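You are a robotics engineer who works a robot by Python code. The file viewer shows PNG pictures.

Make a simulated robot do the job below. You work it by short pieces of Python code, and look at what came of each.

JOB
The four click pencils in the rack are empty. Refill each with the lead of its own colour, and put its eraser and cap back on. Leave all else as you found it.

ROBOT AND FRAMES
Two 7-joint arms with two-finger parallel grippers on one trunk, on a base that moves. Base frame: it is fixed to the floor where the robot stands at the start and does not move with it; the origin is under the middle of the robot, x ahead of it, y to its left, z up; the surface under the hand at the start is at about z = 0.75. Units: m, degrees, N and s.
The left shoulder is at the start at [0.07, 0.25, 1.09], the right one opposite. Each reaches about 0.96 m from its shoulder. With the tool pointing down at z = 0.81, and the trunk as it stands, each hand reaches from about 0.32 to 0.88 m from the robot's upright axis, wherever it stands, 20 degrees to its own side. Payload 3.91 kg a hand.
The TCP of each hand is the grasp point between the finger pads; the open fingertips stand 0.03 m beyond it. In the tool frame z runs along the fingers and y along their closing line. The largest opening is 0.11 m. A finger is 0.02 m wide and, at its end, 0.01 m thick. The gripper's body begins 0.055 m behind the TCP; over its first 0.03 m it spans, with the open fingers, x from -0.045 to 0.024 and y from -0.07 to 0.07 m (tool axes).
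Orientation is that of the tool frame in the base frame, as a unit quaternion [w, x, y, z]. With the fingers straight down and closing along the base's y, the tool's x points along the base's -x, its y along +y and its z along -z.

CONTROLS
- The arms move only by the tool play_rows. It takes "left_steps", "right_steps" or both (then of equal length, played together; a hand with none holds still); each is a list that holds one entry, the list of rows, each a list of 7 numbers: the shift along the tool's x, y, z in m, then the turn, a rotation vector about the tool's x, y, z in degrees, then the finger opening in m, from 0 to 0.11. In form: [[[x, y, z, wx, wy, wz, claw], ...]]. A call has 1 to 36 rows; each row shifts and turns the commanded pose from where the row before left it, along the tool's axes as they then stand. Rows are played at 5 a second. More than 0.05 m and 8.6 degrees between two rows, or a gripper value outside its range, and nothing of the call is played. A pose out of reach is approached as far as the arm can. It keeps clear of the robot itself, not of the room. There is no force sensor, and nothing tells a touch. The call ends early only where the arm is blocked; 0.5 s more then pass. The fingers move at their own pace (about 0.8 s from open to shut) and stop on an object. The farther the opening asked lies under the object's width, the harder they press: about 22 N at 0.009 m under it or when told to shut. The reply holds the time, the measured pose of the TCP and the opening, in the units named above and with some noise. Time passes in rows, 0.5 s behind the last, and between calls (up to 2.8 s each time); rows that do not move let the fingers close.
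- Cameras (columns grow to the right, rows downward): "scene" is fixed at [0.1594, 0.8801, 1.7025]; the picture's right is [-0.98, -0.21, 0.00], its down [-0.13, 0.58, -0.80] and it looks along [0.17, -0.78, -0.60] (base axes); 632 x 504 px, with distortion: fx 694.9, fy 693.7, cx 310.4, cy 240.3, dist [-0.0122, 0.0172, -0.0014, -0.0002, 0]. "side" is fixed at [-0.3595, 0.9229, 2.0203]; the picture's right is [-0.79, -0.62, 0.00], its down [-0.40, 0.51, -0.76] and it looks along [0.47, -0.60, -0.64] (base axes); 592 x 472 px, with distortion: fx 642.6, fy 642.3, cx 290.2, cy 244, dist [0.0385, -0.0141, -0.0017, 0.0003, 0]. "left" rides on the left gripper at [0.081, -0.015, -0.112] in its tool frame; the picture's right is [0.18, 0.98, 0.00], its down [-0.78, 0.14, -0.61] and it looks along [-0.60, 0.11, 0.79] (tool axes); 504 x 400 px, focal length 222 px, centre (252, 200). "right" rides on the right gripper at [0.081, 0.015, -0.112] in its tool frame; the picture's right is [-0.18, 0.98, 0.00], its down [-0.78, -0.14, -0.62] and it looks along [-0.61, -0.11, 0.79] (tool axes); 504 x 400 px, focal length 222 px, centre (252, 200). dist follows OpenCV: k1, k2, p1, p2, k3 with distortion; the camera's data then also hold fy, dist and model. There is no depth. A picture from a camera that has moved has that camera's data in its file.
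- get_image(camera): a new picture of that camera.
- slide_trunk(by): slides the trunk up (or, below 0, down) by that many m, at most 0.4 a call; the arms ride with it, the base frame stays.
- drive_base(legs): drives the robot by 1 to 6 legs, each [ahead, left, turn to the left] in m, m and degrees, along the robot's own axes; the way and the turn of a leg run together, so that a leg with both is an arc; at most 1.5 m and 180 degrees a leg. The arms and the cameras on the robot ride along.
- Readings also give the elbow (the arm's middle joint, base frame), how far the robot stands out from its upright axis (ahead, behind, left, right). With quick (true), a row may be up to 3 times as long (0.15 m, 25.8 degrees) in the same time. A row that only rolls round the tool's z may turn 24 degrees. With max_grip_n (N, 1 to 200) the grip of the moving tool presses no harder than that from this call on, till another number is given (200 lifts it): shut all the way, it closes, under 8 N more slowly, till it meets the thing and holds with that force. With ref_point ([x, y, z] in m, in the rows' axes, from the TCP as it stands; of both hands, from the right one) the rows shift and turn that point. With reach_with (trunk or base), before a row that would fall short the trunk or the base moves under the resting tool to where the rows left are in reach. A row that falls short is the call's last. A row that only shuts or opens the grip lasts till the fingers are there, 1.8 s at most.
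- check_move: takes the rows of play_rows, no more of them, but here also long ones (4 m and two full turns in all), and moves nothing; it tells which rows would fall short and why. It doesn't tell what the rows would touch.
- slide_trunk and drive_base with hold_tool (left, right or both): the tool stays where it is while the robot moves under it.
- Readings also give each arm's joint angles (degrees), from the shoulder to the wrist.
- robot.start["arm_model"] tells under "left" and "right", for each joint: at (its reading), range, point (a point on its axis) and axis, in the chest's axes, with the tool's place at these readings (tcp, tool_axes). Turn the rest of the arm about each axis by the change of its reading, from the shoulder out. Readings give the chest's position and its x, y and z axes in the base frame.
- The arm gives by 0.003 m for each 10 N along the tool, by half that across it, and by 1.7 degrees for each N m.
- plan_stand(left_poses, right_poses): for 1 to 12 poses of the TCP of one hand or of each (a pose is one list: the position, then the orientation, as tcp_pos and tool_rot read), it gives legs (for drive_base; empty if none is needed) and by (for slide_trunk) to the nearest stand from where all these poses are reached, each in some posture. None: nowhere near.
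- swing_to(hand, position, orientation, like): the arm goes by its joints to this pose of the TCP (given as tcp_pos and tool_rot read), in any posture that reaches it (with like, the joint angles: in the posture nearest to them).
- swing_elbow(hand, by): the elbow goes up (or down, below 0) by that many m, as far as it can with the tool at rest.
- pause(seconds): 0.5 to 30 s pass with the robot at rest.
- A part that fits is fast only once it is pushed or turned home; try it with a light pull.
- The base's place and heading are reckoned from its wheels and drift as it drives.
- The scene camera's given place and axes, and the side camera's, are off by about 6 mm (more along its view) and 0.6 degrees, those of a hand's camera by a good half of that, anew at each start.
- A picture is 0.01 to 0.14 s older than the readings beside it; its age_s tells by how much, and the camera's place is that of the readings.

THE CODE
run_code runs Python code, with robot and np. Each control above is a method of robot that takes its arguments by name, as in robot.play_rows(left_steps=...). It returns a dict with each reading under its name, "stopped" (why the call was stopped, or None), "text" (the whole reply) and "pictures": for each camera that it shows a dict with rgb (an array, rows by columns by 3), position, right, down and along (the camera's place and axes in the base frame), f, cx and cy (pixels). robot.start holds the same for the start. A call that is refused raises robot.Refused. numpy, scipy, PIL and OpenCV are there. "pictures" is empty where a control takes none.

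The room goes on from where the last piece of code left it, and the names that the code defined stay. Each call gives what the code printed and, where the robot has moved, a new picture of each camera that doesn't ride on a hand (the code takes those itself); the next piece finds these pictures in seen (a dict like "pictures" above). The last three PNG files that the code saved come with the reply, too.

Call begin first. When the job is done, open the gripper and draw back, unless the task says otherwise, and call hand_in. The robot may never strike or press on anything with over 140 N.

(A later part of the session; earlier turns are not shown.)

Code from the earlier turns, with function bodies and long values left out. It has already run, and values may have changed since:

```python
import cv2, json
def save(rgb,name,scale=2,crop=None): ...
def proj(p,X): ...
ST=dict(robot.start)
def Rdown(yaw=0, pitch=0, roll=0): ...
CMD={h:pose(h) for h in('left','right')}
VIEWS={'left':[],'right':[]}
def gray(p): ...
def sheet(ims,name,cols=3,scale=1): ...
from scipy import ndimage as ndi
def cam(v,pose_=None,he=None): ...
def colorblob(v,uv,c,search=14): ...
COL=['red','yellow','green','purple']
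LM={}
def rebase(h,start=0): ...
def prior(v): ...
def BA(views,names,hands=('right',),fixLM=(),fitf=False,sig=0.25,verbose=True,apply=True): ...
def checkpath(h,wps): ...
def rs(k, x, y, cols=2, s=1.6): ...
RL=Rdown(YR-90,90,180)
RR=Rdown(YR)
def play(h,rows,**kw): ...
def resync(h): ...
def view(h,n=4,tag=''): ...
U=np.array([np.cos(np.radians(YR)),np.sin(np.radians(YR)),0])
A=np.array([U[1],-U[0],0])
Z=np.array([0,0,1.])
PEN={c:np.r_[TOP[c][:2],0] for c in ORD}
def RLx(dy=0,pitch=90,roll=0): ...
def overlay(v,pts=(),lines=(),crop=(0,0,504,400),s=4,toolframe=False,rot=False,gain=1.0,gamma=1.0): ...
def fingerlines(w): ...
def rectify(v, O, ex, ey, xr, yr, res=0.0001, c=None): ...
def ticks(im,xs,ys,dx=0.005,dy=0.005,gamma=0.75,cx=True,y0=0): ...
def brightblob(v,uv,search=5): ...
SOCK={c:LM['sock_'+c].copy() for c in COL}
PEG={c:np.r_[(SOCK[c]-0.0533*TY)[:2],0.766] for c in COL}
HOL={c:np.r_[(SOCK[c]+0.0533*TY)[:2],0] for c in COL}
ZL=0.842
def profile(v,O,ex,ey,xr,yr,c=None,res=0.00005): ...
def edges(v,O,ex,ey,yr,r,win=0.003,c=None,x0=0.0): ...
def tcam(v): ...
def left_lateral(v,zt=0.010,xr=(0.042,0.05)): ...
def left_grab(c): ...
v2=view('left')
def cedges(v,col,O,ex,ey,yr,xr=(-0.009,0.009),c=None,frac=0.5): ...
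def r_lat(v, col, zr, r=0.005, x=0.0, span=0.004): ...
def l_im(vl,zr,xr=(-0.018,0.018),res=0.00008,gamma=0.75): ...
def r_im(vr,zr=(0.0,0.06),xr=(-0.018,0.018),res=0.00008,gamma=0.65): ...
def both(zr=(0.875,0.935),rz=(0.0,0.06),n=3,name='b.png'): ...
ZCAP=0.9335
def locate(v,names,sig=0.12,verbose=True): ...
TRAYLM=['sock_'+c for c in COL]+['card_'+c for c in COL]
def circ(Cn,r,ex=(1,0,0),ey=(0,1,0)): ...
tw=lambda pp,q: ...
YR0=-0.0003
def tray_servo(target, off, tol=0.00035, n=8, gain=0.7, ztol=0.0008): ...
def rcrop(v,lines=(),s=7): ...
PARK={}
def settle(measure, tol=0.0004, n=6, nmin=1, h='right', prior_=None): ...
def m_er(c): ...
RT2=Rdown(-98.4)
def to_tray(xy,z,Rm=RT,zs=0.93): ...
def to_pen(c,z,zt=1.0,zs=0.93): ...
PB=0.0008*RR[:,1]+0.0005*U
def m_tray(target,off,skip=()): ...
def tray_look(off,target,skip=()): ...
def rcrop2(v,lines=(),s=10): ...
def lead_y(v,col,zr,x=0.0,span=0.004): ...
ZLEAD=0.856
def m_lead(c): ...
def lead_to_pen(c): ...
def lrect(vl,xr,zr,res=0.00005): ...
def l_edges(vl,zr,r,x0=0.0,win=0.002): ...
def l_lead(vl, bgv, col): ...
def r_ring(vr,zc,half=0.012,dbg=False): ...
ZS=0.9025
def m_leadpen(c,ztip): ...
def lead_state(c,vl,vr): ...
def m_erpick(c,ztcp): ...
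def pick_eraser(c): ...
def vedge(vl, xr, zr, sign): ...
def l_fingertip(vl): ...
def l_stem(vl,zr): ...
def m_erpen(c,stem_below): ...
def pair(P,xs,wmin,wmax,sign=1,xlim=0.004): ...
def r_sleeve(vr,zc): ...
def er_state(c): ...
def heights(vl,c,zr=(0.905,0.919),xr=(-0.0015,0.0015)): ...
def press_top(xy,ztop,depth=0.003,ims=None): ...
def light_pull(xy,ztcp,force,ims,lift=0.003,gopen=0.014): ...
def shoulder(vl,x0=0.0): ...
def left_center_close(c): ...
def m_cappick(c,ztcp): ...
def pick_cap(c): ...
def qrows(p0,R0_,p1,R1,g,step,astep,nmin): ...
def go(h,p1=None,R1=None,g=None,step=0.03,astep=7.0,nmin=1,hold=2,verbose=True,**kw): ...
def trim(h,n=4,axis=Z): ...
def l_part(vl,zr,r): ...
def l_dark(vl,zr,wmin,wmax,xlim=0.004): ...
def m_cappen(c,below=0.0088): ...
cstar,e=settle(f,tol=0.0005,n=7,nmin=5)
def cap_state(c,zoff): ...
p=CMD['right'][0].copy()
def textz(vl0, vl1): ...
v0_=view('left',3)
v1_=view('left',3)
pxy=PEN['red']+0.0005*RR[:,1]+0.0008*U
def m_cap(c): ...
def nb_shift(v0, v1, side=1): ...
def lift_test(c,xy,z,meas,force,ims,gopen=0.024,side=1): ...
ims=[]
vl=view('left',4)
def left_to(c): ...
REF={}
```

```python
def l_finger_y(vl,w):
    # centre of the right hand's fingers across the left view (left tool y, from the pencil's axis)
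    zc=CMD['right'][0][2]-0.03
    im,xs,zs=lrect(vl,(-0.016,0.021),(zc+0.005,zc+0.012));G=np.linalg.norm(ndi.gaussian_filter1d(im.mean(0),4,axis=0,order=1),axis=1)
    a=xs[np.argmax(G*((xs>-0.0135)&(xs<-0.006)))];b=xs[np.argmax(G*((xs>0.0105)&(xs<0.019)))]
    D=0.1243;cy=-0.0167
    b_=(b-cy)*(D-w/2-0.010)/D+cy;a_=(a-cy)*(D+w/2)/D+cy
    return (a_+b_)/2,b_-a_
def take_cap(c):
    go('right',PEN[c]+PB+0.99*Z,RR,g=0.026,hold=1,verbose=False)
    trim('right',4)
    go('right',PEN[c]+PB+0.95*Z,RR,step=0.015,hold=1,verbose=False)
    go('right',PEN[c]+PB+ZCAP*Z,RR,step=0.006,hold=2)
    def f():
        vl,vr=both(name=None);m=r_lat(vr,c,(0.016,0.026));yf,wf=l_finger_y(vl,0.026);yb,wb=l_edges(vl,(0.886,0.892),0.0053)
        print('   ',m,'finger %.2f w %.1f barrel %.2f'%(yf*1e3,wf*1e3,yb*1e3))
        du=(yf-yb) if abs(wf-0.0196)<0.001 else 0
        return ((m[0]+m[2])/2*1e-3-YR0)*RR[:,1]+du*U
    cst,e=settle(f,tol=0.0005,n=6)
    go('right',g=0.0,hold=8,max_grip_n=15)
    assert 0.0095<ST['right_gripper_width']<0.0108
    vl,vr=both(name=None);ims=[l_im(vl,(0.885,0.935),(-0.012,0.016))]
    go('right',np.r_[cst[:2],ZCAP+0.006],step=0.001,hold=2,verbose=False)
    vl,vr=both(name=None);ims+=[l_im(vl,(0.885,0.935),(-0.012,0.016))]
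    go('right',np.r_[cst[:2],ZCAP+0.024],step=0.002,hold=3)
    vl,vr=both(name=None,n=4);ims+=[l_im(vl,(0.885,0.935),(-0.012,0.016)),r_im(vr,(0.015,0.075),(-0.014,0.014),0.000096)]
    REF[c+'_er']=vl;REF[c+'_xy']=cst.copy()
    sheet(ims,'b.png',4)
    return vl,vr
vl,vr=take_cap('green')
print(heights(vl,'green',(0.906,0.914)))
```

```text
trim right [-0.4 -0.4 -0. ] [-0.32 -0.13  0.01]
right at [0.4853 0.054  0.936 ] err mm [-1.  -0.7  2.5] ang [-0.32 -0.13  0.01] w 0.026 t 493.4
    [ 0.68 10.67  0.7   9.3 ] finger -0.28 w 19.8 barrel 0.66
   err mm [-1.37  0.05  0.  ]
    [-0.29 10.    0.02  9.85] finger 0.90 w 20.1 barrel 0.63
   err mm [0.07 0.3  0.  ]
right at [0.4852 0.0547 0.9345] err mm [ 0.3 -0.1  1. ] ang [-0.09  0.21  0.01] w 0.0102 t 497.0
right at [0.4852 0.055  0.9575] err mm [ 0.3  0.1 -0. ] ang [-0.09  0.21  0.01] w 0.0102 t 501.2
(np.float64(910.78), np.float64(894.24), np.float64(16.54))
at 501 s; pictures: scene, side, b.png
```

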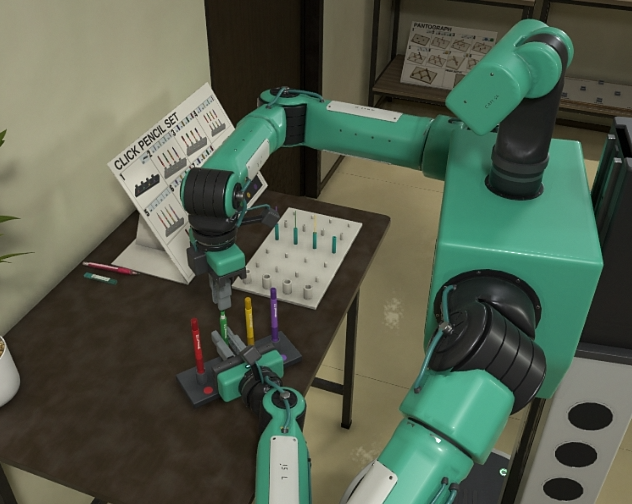

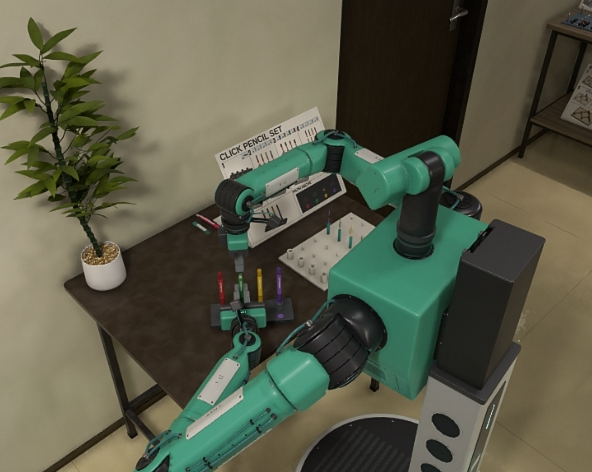

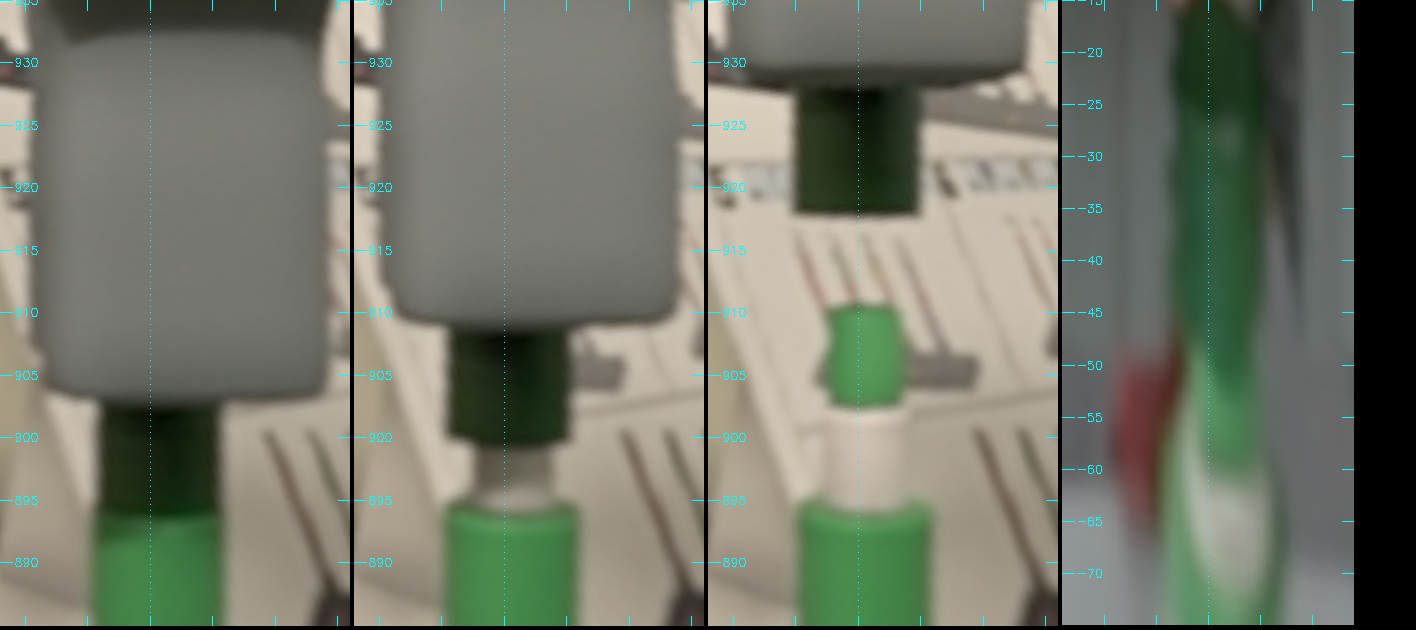

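```python
def lower_tray(cstar,dzs,off,target,skip,e0,crop,lines=None):
    ims=[]
    for dz in dzs:
        go('right',cstar-dz*Z,step=0.001,hold=2,verbose=False)
        v,e=tray_look(off,target,skip);ims.append(overlay(v,[],lines(v) if lines else [],crop,6,rot=True,gamma=0.75))
        lag=e[2]-(e0-dz)
        if lag>0.0016:print('LAG',lag);return ims,False
    return ims,True
def park_cap(c,capz=0.0397,x=0.0):
    off=np.array([x,YR0,capz])
    to_tray(PEG[c],0.766+0.016+capz)
    v=view('right');pp=locate(v,TRAYLM);e=PEG[c]+0.003*Z-tw(pp,off);print(e*1e3)
    im0=overlay(v,[],[circ(PEG[c],0.003)],(222,105,283,185),6,rot=True,gamma=0.75)
    go('right',CMD['right'][0]+e,step=0.004,hold=2,verbose=False)
    cstar,e=settle(m_tray(PEG[c]+0.003*Z,off),tol=0.0006,n=6,nmin=3)
    ims,ok=lower_tray(cstar,(0.003,0.0052,0.0075,0.0102),off,PEG[c],(),0.003,(222,105,283,185),lambda v:[circ(tw(v['pose'],off),0.005),circ(tw(v['pose'],off-0.0195*Z),0.005)])
    sheet([im0]+ims,'r.png',5);PARK['cap_'+c]=CMD['right'][0].copy()
    return ok
ok=park_cap('green');print(ok)
```

```text
right at [ 0.4436 -0.4646  0.8217] err mm [ 0.8 -0.6 -0. ] ang [ 0.11 -0.12  0.14] w 0.0102 t 509.1
 locate 3 ['sock_y', 'sock_g', 'sock_p'] maxres 0.15 corr [ 0.16  0.31  0.47  0.01 -0.07  0.07]
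[ -0.3896   0.0658 -13.4867]
   err mm [-0.91 -0.15  0.41]
   err mm [ 0.71 -0.05 -0.84]
   err mm [ 0.39 -0.17 -0.23]
  at 3 [0.28 0.53 0.73] read z 0.8062 cmd z 0.8051
  at 3 [-0.3   0.16 -2.07] read z 0.8023 cmd z 0.8029
  at 3 [ 0.41  0.11 -3.92] read z 0.8016 cmd z 0.8006
  at 3 [-0.05 -0.4  -7.06] read z 0.7977 cmd z 0.7979
True
at 517 s; pictures: scene, side, r.png
```

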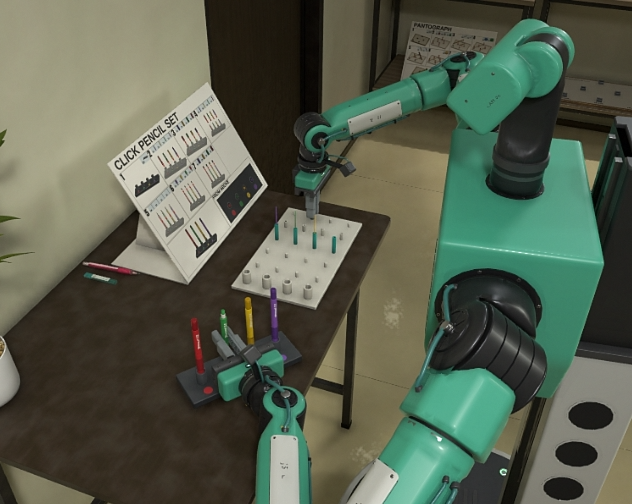

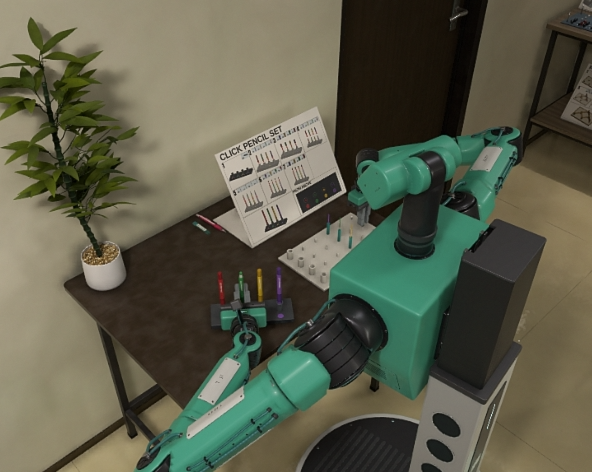

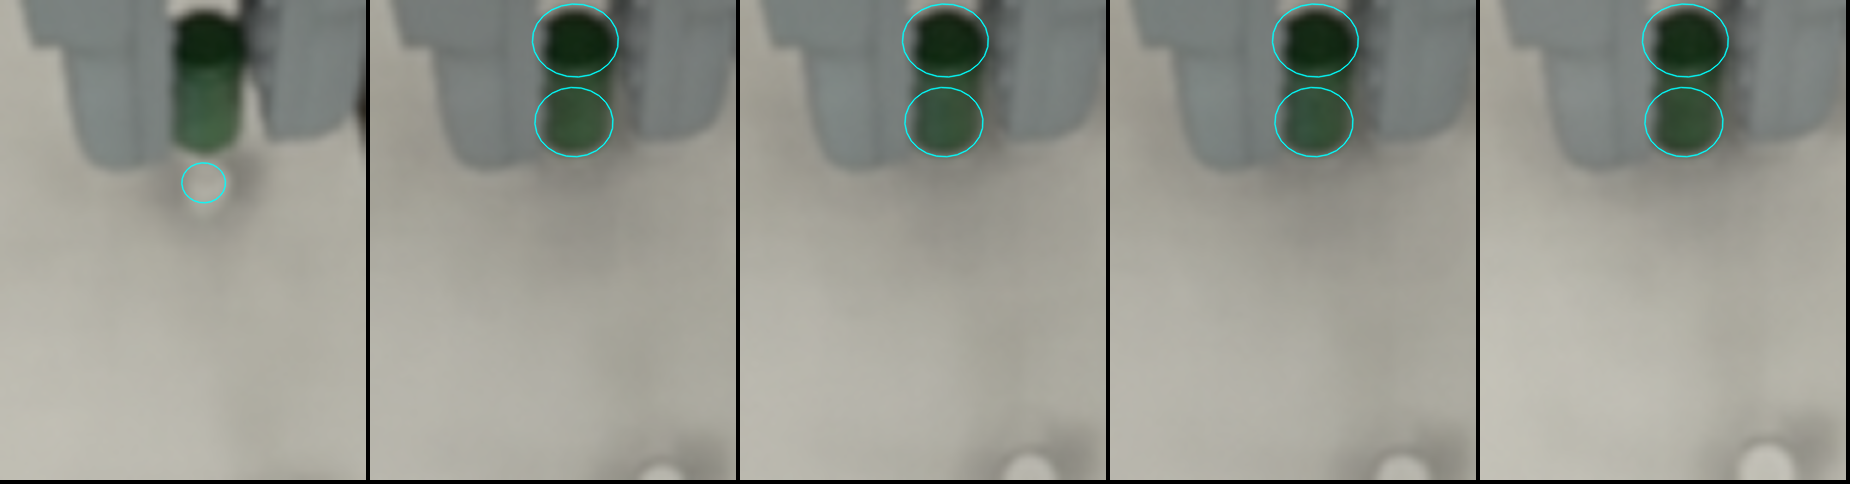

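```python
def release_cap(c):
    go('right',g=0.022,hold=3,verbose=False)
    go('right',CMD['right'][0]+0.03*Z,step=0.01,hold=2,verbose=False)
    v,e=tray_look([0,0,0.04],PEG[c]);return overlay(v,[],[circ(PEG[c]-0.008*Z,0.005),circ(PEG[c]+0.0115*Z,0.005)],(222,105,283,185),6,rot=True,gamma=0.75)
def l_barrel(vl): return l_edges(vl,(0.886,0.892),0.0053)[0]-0.00008
def take_eraser(c):
    go('right',g=0.018,hold=1,verbose=False)
    to_pen(c,0.955)
    trim('right',4)
    xy=REF[c+'_xy']
    go('right',np.r_[xy[:2],0.9345],RR,step=0.005,hold=2)
    def f():
        vl,vr=both(name=None);m=r_lat(vr,c,(0.022,0.031),r=0.003);yf,wf=l_finger_y(vl,0.018);yb=l_barrel(vl);zf=l_fingertip(vl)
        sh=shoulder(REF[c+'_er'])
        print('   ',m,'finger %.2f w %.1f barrel %.2f tip %.4f'%(yf*1e3,wf*1e3,yb*1e3,zf))
        du=(yf-yb) if abs(wf-0.0196)<0.001 else 0
        return ((m[0]+m[2])/2*1e-3-YR0)*RR[:,1]+du*U+(sh+0.0079-zf)*Z
    cst,e=settle(f,tol=0.0005,n=7)
    go('right',g=0.010,hold=2,verbose=False)
    go('right',g=0.0,hold=6,max_grip_n=15)
    assert 0.0045<ST['right_gripper_width']<0.0061
    vl,vr=both(name=None);ims=[l_im(vl,(0.885,0.93),(-0.012,0.016),gamma=0.6)]
    z=CMD['right'][0][2]
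    go('right',np.r_[cst[:2],z+0.005],step=0.001,hold=2,verbose=False)
    vl,vr=both(name=None);ims+=[l_im(vl,(0.885,0.93),(-0.012,0.016),gamma=0.6)]
    go('right',np.r_[cst[:2],z+0.014],step=0.0015,hold=3)
    vl,vr=both(name=None,n=4);ims+=[l_im(vl,(0.885,0.93),(-0.012,0.016),gamma=0.6),r_im(vr,(0.015,0.06),(-0.012,0.012))]
    return ims,vl
def er_inhand(vl,below=0.009):
    zf=l_fingertip(vl);yl,wl=l_stem(vl,(zf-below+0.0015,zf-below+0.005));zt=vedge(vl,(yl-0.0007,yl+0.0007),(zf-below-0.003,zf-below+0.003),1)
    yf,wf=l_finger_y(vl,0.005)
    print('stem y %.2f w %.1f finger %.2f (w %.1f) sticks out %.1f'%(yl*1e3,wl*1e3,yf*1e3,wf*1e3,(zf-zt)*1e3))
    return yl-yf,zf-zt
im0=release_cap('green')
ims,vl=take_eraser('green')
ex,eo=er_inhand(vl)
sheet([im0]+ims,'b.png',5)
```

```text
at 3 [-0.12  0.14 23.  ] read z 0.8293 cmd z 0.8279
right at [0.4866 0.0541 0.9552] err mm [ 0.3 -0.5  0.2] ang [-0.32 -0.13  0.26] w 0.0184 t 528.6
 trim right [-0.7  0.1  0.3] [-0.32 -0.13  0.26]
right at [0.4841 0.0551 0.9339] err mm [-0.8  0.2 -0.6] ang [-0.32 -0.13  0.26] w 0.0184 t 533.8
    [-1.13  7.48 -1.48  6.45] finger 0.51 w 20.4 barrel 0.49 tip 0.9015
   err mm [ 0.72 -0.7   0.64]
    [-0.4   7.1  -0.65  6.1 ] finger 0.10 w 20.2 barrel 0.50 tip 0.9019
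   err mm [-0.13 -0.44  0.27]
right at [0.4846 0.0543 0.9341] err mm [-1.   0.1 -1. ] ang [ 0.19 -0.17  0.22] w 0.0053 t 537.8
right at [0.4869 0.0544 0.9497] err mm [1.4 0.4 0.6] ang [ 0.04 -0.11  0.26] w 0.0053 t 541.6
stem y -0.03 w 3.2 finger -0.58 (w 20.2) sticks out 8.9
at 542 s; pictures: scene, side, b.png
```

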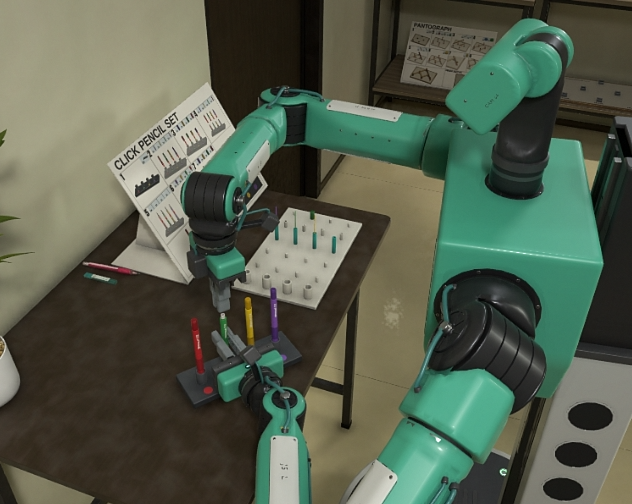

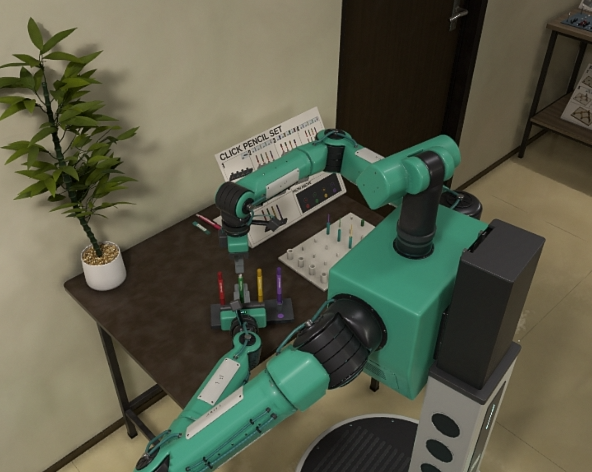

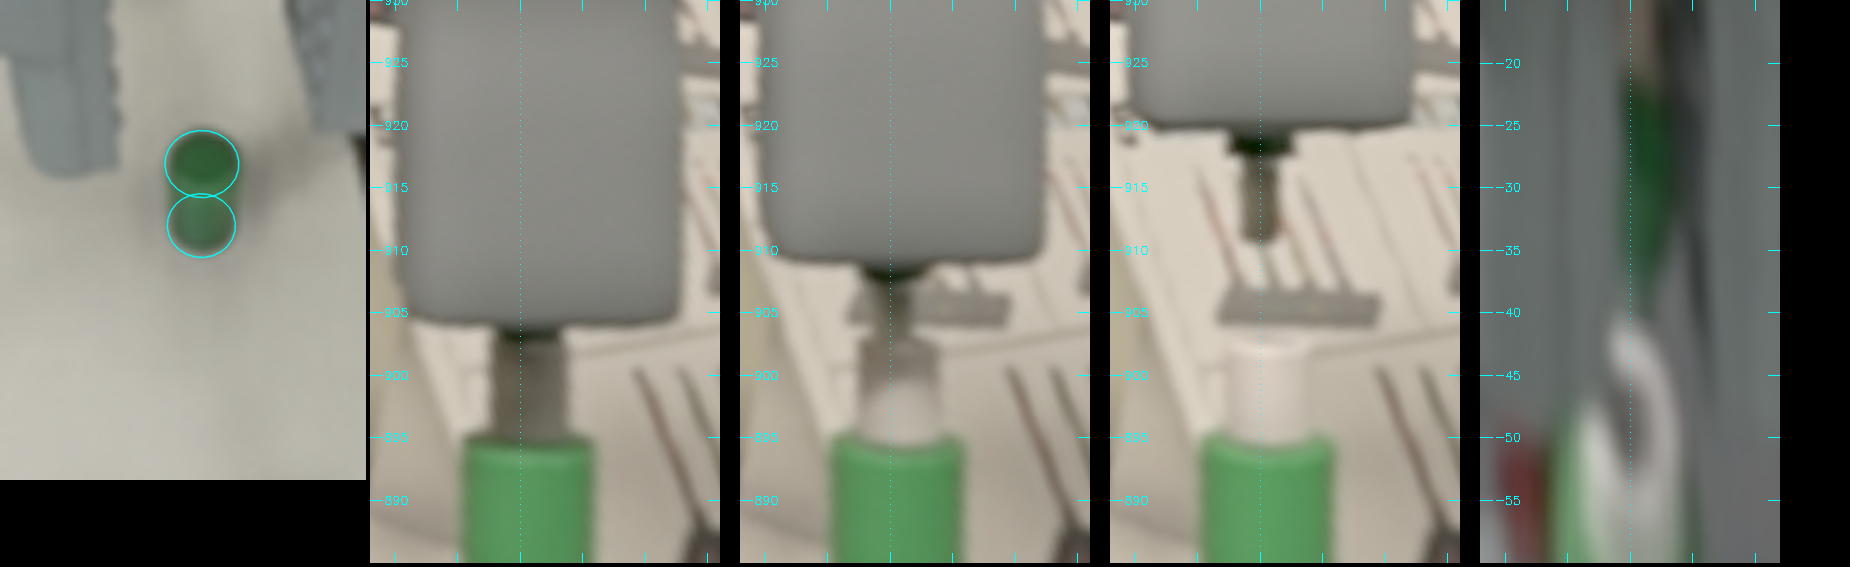

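```python
def park_eraser(c,ex,eo):
    off=np.array([ex,YR0,0.0303+eo]);skip=['sock_'+c]
    to_tray(SOCK[c],SOCK[c][2]+0.013+off[2],RT2)
    v=view('right');pp=locate(v,TRAYLM);e=SOCK[c]+0.0035*Z-tw(pp,off);print(e*1e3)
    crop=(228,110,275,185)
    im0=overlay(v,[SOCK[c]],[],crop,6,rot=True,gamma=0.75)
    go('right',CMD['right'][0]+e,step=0.004,hold=2,verbose=False)
    cstar,e=settle(m_tray(SOCK[c]+0.0035*Z,off,skip),tol=0.0005,n=7,nmin=4)
    ims,ok=lower_tray(cstar,(0.002,0.004,0.006,0.0088),off,SOCK[c],skip,0.0035,crop)
    sheet([im0]+ims,'r.png',5);PARK['er_'+c]=CMD['right'][0].copy()
    return ok
ok=park_eraser('green',0.0004,eo);print(ok)
```

```text
right at [ 0.4513 -0.412   0.825 ] err mm [ 0.7 -0.7 -1.9] ang [-0.09 -0.07  0.12] w 0.0053 t 550.8
 locate 7 ['sock_r', 'sock_y', 'sock_g', 'sock_p', 'card_y', 'card_g', 'card_p'] maxres 0.28 corr [ 0.13 -2.25 -0.81  0.17  0.06  0.12]
[-0.0591  1.877  -8.2278]
   err mm [ 0.12 -0.55 -1.17]
   err mm [-0.79 -0.28 -0.28]
   err mm [-0.81 -0.51 -0.28]
   err mm [-0.2  -0.19 -0.46]
  at 6 [ 0.37 -0.49  1.73] read z 0.8154 cmd z 0.8152
  at 5 [ 0.06 -0.58  0.1 ] read z 0.8133 cmd z 0.8132
  at 5 [ 0.73 -0.17 -2.07] read z 0.8114 cmd z 0.8112
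  at 5 [ 0.23  0.2  -5.16] read z 0.8081 cmd z 0.8084
True
at 560 s; pictures: scene, side, r.png
```

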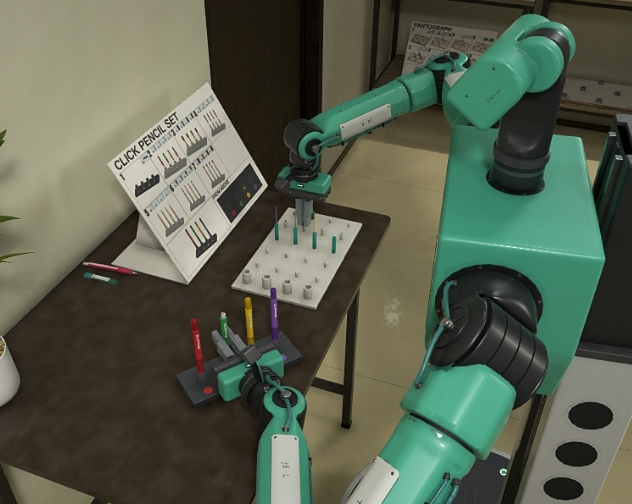

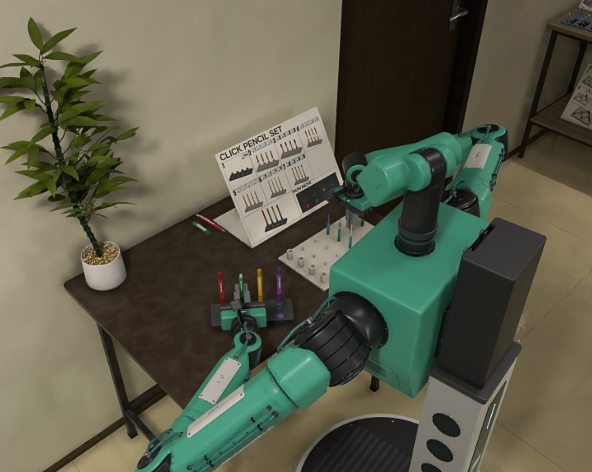

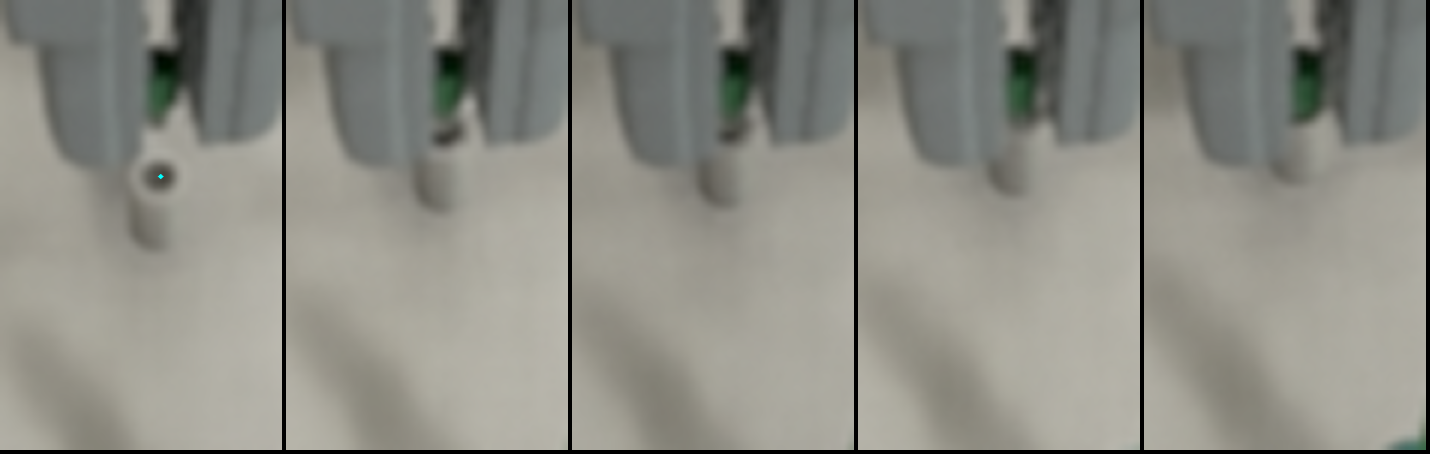

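```python
TRAYLM=['sock_'+c for c in COL]
def release_eraser(c):
    go('right',g=0.016,hold=3,verbose=False)
    go('right',CMD['right'][0]+0.02*Z,step=0.007,hold=2,verbose=False)
    v,e=tray_look([0,0,0.04],SOCK[c],['sock_'+c])
    return overlay(v,[],[circ(SOCK[c]+0.001*Z,0.003),circ(SOCK[c]+0.0088*Z,0.003)],(222,105,283,185),7,rot=True,gamma=0.7)
def pick_lead(c):
    tb=PARK['er_'+c]-SOCK[c];tb[2]=0
    go('right',np.r_[CMD['right'][0][:2],0.895],step=0.02,hold=0,verbose=False)
    go('right',HOL[c]+0.895*Z+tb,RT2,hold=1,verbose=False)
    go('right',HOL[c]+0.885*Z+tb,RT2,hold=2,verbose=False)
    v,e=tray_look([0,YR0,0.03],HOL[c]+0.848*Z,['sock_'+c]);assert np.abs(e[:2]).max()<0.003
    ims=[overlay(v,[HOL[c]+0.848*Z],[circ(HOL[c]+0.801*Z,0.004)],(222,95,283,175),7,rot=True,gamma=0.7)]
    go('right',HOL[c]+ZLEAD*Z+tb,RT2,step=0.007,hold=2)
    cstar,e=settle(m_lead(c),tol=0.00045,n=8)
    assert np.abs(e).max()<0.001
    v=view('right');ims.append(r_im(v,(0.0,0.07),(-0.012,0.012),0.000125))
    go('right',g=0.006,hold=2,verbose=False)
    go('right',g=0.0,hold=8,max_grip_n=6)
    assert 0.0003<ST['right_gripper_width']<0.0022
    p=CMD['right'][0].copy()
    go('right',p+0.02*Z,step=0.003,hold=0,verbose=False)
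    go('right',p+0.055*Z,step=0.004,hold=0,verbose=False)
    go('right',p+0.12*Z,step=0.015,hold=2)
    v=view('right');ims.append(r_im(v,(0.04,0.11),(-0.012,0.012),0.000125))
    for zr in[(0.052,0.065),(0.08,0.094)]:print(zr,lead_y(v,c,zr))
    return ims
im0=release_eraser('green')
ims=pick_lead('green')
sheet([im0]+ims,'r.png',4)
```

```text
at 3 [-0.14 -0.33 13.59] read z 0.8271 cmd z 0.8284
  at 2 [-1.31  3.3  18.16] read z 0.8845 cmd z 0.885
Traceback (most recent call last):
  File "code64", line 30, in <module>
    ims=pick_lead('green')
  File "code64", line 13, in pick_lead
    v,e=tray_look([0,YR0,0.03],HOL[c]+0.848*Z,['sock_'+c]);assert np.abs(e[:2]).max()<0.003
                                                                  ^^^^^^^^^^^^^^^^^^^^^^^^^
AssertionError
at 565 s; pictures: scene, side
```

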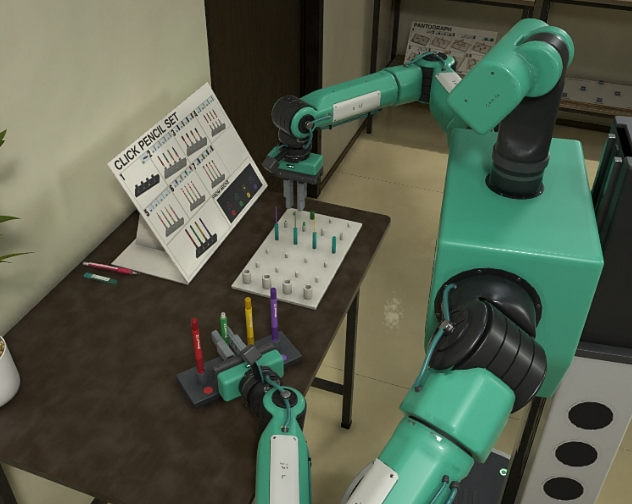

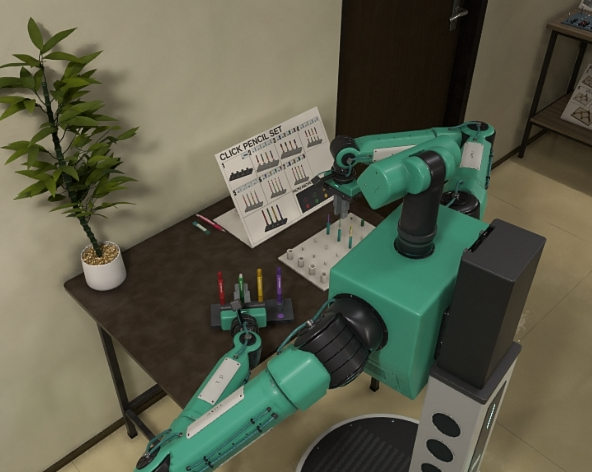

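```python
v=VIEWS['right'][-1];print(v['obs'])
w=dict(v);w['pose']=prior(v)[:2]
print({k:proj(cam(w),LM[k]) for k in TRAYLM})
a=overlay(w,[LM[k] for k in TRAYLM]+[HOL['green']+0.848*Z],[circ(HOL['green']+0.801*Z,0.004)],(140,80,360,220),6,rot=True,gamma=0.8)
sheet([a,im0],'r.png',2)
```

```text
{'sock_red': array([186.6415, 180.1387]), 'sock_purple': array([296.6108, 167.3173])}
{'sock_red': array([184.4828, 186.7974]), 'sock_yellow': array([220.8046, 181.0949]), 'sock_green': array([258.6396, 175.055 ]), 'sock_purple': array([298.0734, 168.8197])}
at 565 s; pictures: none, as the robot has not moved
```

View /workdir/runs/start0/r.png

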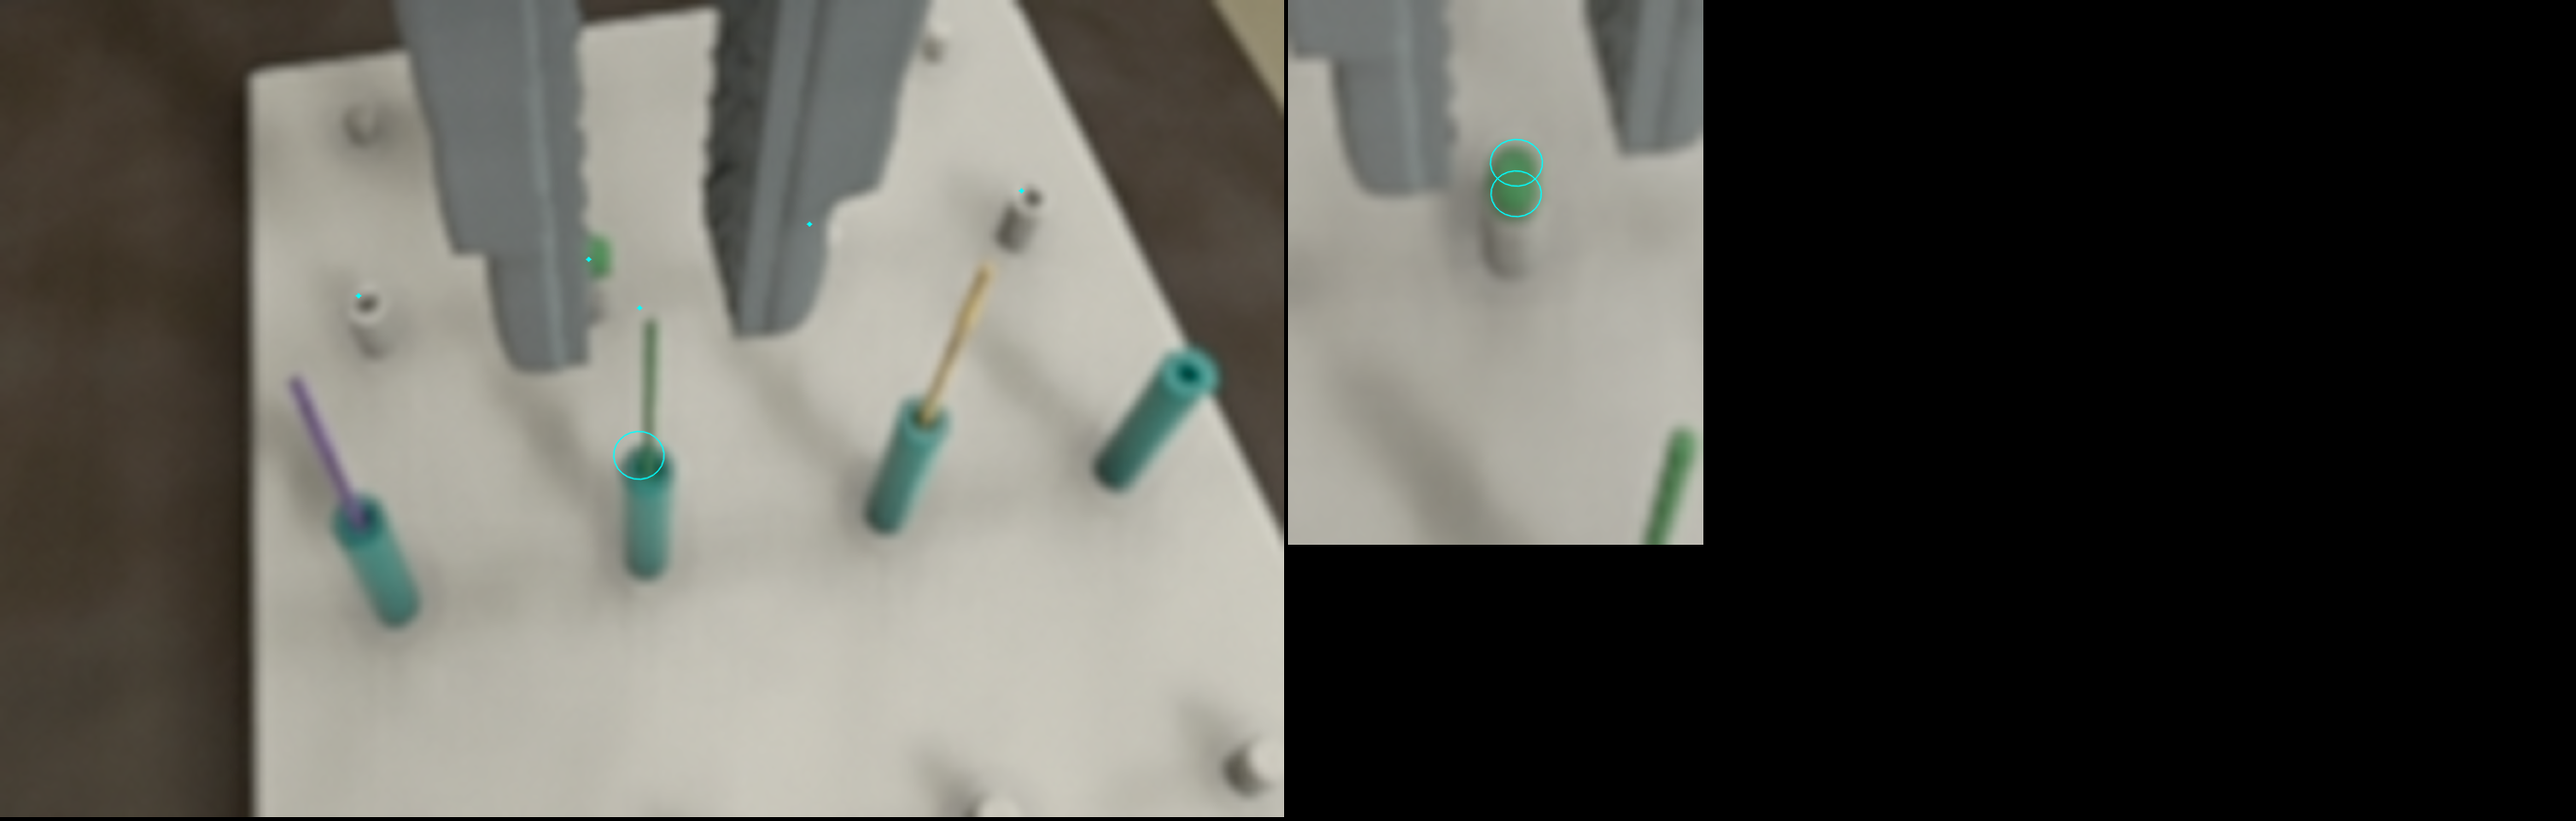

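```python
def darkblob(v,uv,search=4,X=None):
    g=gray(v);x,y=uv
    if x<search+8 or y<search+8 or x>503-search-8 or y>399-search-8:return None
    c=cam(v);ring=np.array([proj(c,X+0.0032*np.array([np.cos(a),np.sin(a),0])) for a in np.arange(12)*np.pi/6])-proj(c,X)
    gx,gy=np.meshgrid(np.arange(-search,search+.1,0.5)+x,np.arange(-search,search+.1,0.5)+y)
    S=lambda dx,dy:ndi.map_coordinates(g,[gy+dy,gx+dx],order=1)
    Rg=np.sort([S(*d) for d in ring],0);sc=Rg[1]-S(0,0);j,i=np.unravel_index(sc.argmax(),sc.shape)
    if sc[j,i]<22:return None
    x,y=int(round(gx[j,i])),int(round(gy[j,i]))
    big=cv2.resize(g[y-4:y+5,x-4:x+5],None,fx=8,fy=8,interpolation=cv2.INTER_CUBIC)
    m=big[24:48,24:48].min();th=m+0.45*(np.percentile(big,80)-m)
    lab,_=ndi.label(big<th);jj,ii=np.unravel_index(big[24:48,24:48].argmin(),(24,24));k=lab[jj+24,ii+24]
    w=(th-big)*(lab==k);yy,xx=np.mgrid[:72,:72]
    return np.array([x-4+((w*xx).sum()/w.sum()+.5)/8-.5,y-4+((w*yy).sum()/w.sum()+.5)/8-.5])
def detect(v,names):
    o={}
    for n in names:
        c=cam(v)
        if (LM[n]-c['position'])@c['along']<0.03: continue
        uv=proj(c,LM[n])
        if not(0<uv[0]<504 and 0<uv[1]<235):continue
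        u=darkblob(v,uv,X=LM[n]) if n.startswith('sock') else colorblob(v,uv,n.split('_')[1])
        if u is not None:o[n]=u
    return o
pp=locate(v,[n for n in TRAYLM if n!='sock_green']);print((tw(pp,[0,YR0,0.03])-HOL['green']-0.848*Z)*1e3)
def m_lead(c):
    def f():
        v=view('right',3);pp=locate(v,[n for n in TRAYLM if n!='sock_'+c],verbose=False)
        e=HOL[c]+0.826*Z-tw(pp,[0,YR0,0.03])
        y,pk=lead_y(v,c,(0.028,0.045));ey=e@RT2[:,1]
        print('    model',round(ey*1e3,2),'seen',round((y-YR0)*1e3,2),round(pk),len(v['obs']),'dz',round(e[2]*1e3,1))
        assert abs(y-YR0-ey)<0.0013 and abs(e[2])<0.004
        e=e+(y-YR0-ey)*RT2[:,1];e[2]=0;return e
    return f
def pick_lead(c,approach=True):
    if approach:
        go('right',np.r_[CMD['right'][0][:2],0.895],step=0.02,hold=0,verbose=False)
        go('right',HOL[c]+0.895*Z,RT2,hold=1,verbose=False)
        go('right',HOL[c]+0.885*Z,RT2,hold=2,verbose=False)
    v,e=tray_look([0,YR0,0.03],HOL[c]+0.848*Z,['sock_'+c]);assert np.abs(e[:2]).max()<0.004 and abs(e[2]-0.007)<0.004
    ims=[overlay(v,[HOL[c]+0.848*Z],[circ(HOL[c]+0.801*Z,0.004)],(222,95,283,175),7,rot=True,gamma=0.7)]
    go('right',np.r_[CMD['right'][0][:2]-0.7*e[:2],ZLEAD],RT2,step=0.007,hold=2)
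    cstar,e=settle(m_lead(c),tol=0.00045,n=8)
    assert np.abs(e).max()<0.001
    v=view('right');ims.append(r_im(v,(0.0,0.07),(-0.012,0.012),0.000125))
    go('right',g=0.006,hold=2,verbose=False)
    go('right',g=0.0,hold=8,max_grip_n=6)
    assert 0.0003<ST['right_gripper_width']<0.0022
    p=np.r_[cstar[:2],CMD['right'][0][2]]
    go('right',p+0.02*Z,step=0.003,hold=0,verbose=False)
    go('right',p+0.055*Z,step=0.004,hold=0,verbose=False)
    go('right',p+0.12*Z,step=0.015,hold=2)
    v=view('right');ims.append(r_im(v,(0.04,0.11),(-0.012,0.012),0.000125))
    for zr in[(0.052,0.065),(0.08,0.094)]:print(zr,lead_y(v,c,zr))
    return ims
ims=pick_lead('green',False)
sheet(ims,'r.png',3)
```

```text
locate 2 ['sock_r', 'sock_p'] maxres 0.03 corr [ 1.03 -2.3   0.04 -0.05 -0.05  0.04]
[ 0.2141 -1.4423  6.9002]
  at 2 [ 0.18 -1.48  6.87] read z 0.8845 cmd z 0.885
right at [ 0.4584 -0.3572  0.8562] err mm [ 0.9 -0.6  0.2] ang [-0.01 -0.16  0.21] w 0.0163 t 566.1
    model 0.14 seen 0.28 20 2 dz 0.5
   err mm [0.28 0.03 0.  ]
right at [ 0.4586 -0.3579  0.8562] err mm [ 1.1 -1.3  0.2] ang [-0.07  0.09  0.21] w 0.0009 t 569.3
right at [ 0.4575 -0.3561  0.9767] err mm [-0.3  0.5  0.7] ang [0.01 0.16 0.05] w 0.0009 t 574.7
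(0.052, 0.065) (np.float64(-0.00031847643185989034), np.float64(13.759902282330975))
(0.08, 0.094) (np.float64(-0.0003573849408865701), np.float64(15.923808211800438))
at 575 s; pictures: scene, side, r.png
```

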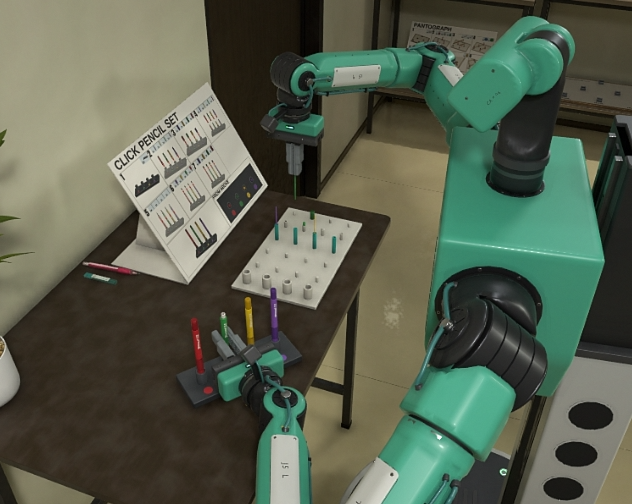

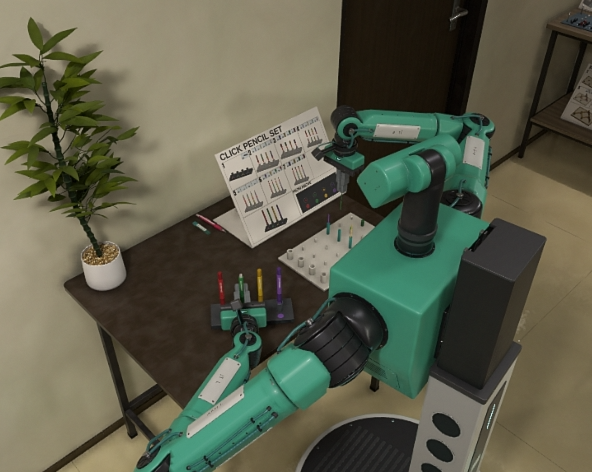

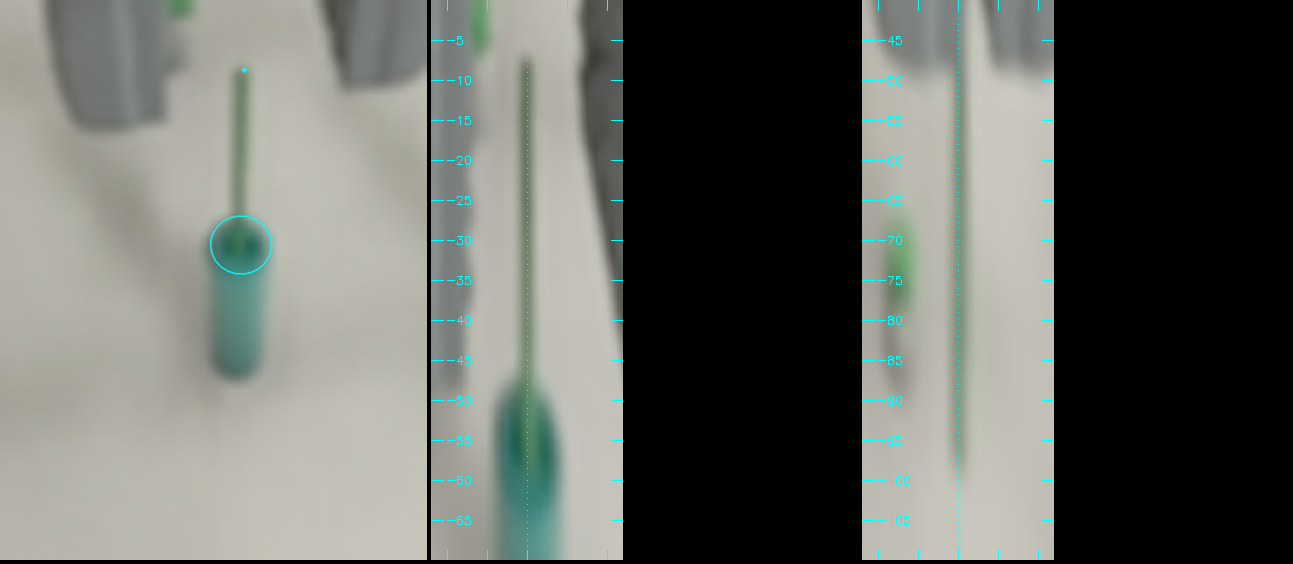

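```python
def r_mouth(vr,zc):
    P,xs=profile(vr,(0,0,0),(0,1,0),(0,0,1),(-0.009,0.009),(zc-0.003,zc+0.005),tcam(vr))
    return pair(P.min(1),xs,0.0062,0.0085)
def lead_meas(c,vl,vr,ylead):
    ys=l_barrel(vl);yl,zt,ytop,pk=l_lead(vl,None,c);zc=CMD['right'][0][2]-ZS
    try: yr,wr,nr=r_ring(vr,zc-0.001)
    except Exception: yr,wr,nr=np.nan,0,0
    ym,wm=r_mouth(vr,zc)
    print('    cmd z %.4f L barrel %.2f lead %.2f top %.2f tip z %.4f pk %d| R ring %.2f (w %.1f n %d) mouth %.2f (w %.1f)'%(CMD['right'][0][2],ys*1e3,yl*1e3,ytop*1e3,zt,pk,yr*1e3,wr*1e3,nr,ym*1e3,wm*1e3))
    y=(yr+ym)/2 if abs(yr-ym)<0.0007 else ym
    return yl-ys,y-ylead,zt
def m_leadpen(c,ztip,ylead=-0.0003):
    def f():
        vl,vr=both(name=None,n=3);du,da,zt=lead_meas(c,vl,vr,ylead)
        return du*U+da*RR[:,1]+(ztip-zt)*Z
    return f
def lead_to_pen(c):
    wps=[(np.r_[CMD['right'][0][:2],1.0],RT2),([0.44,-0.2,1.035],Rdown(-10)),(PEN[c]+1.035*Z,RR),(PEN[c]+1.012*Z,RR)]
    t=checkpath('right',wps);assert 'every row' in t,t
    go('right',np.r_[CMD['right'][0][:2],1.0],hold=0,verbose=False,step=0.02)
    go('right',[0.44,-0.2,1.035],Rdown(-10),hold=0,verbose=False,step=0.025)
    go('right',np.r_[REF[c+'_xy'][:2],1.035],RR,hold=1,verbose=False,step=0.025)
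    go('right',np.r_[REF[c+'_xy'][:2],1.012],RR,step=0.008,hold=3)
lead_to_pen('green')
vl,vr=both(zr=(0.885,0.935),rz=(0.08,0.13),n=4,name='a.png')
e=m_leadpen('green',0.9062)();print(e);assert np.abs(e[:2]).max()<0.004 and -0.013<e[2]<-0.005
go('right',CMD['right'][0]+e,step=0.003,hold=2)
cstar,e=settle(m_leadpen('green',0.9062),tol=0.0005,n=7,nmin=5)
print(cstar-PEN['green'])
vl,vr=both(zr=(0.885,0.935),rz=(0.075,0.125),n=4)
```

```text
right at [0.4844 0.0541 1.0107] err mm [-0.5 -0.8 -1.3] ang [-0.13 -0.3   0.11] w 0.0009 t 583.4
    cmd z 1.0120 L barrel 0.53 lead 0.39 top 0.34 tip z 0.9144 pk 46| R ring -0.80 (w 7.5 n 185) mouth -0.50 (w 8.3)
[ 0.0001 -0.0003 -0.0082]
right at [0.4859 0.0535 1.0035] err mm [ 0.8 -1.  -0.3] ang [-0.13 -0.3   0.11] w 0.0009 t 584.5
    cmd z 1.0038 L barrel 0.53 lead 0.71 top 0.58 tip z 0.9068 pk 45| R ring -0.00 (w 7.2 n 176) mouth 0.57 (w 8.1)
   err mm [-0.28  0.55 -0.6 ]
    cmd z 1.0032 L barrel 0.52 lead 0.24 top 0.14 tip z 0.9056 pk 47| R ring -0.40 (w 7.7 n 172) mouth -0.38 (w 8.0)
   err mm [-0.14 -0.26  0.6 ]
    cmd z 1.0035 L barrel 0.52 lead 0.90 top 0.76 tip z 0.9069 pk 45| R ring -0.20 (w 7.4 n 179) mouth -0.30 (w 7.9)
   err mm [ 0.23  0.3  -0.7 ]
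    cmd z 1.0033 L barrel 0.51 lead 0.25 top 0.15 tip z 0.9063 pk 48| R ring -0.10 (w 7.6 n 169) mouth -0.33 (w 7.9)
   err mm [-0.25 -0.12 -0.1 ]
    cmd z 1.0033 L barrel 0.50 lead 0.95 top 0.81 tip z 0.9068 pk 47| R ring -0.40 (w 7.3 n 182) mouth -0.40 (w 8.0)
   err mm [ 0.39  0.24 -0.6 ]
    cmd z 1.0031 L barrel 0.50 lead 0.25 top 0.16 tip z 0.9065 pk 50| R ring -0.75 (w 7.3 n 162) mouth -0.88 (w 7.2)
   err mm [ 0.18 -0.54 -0.3 ]
    cmd z 1.0031 L barrel 0.50 lead 0.73 top 0.62 tip z 0.9066 pk 45| R ring -0.70 (w 7.2 n 175) mouth -0.88 (w 7.2)
   err mm [ 0.51 -0.19 -0.4 ]
[-0.0015  0.0012  1.003 ]
at 591 s; pictures: scene, side, a.png, b.png
```

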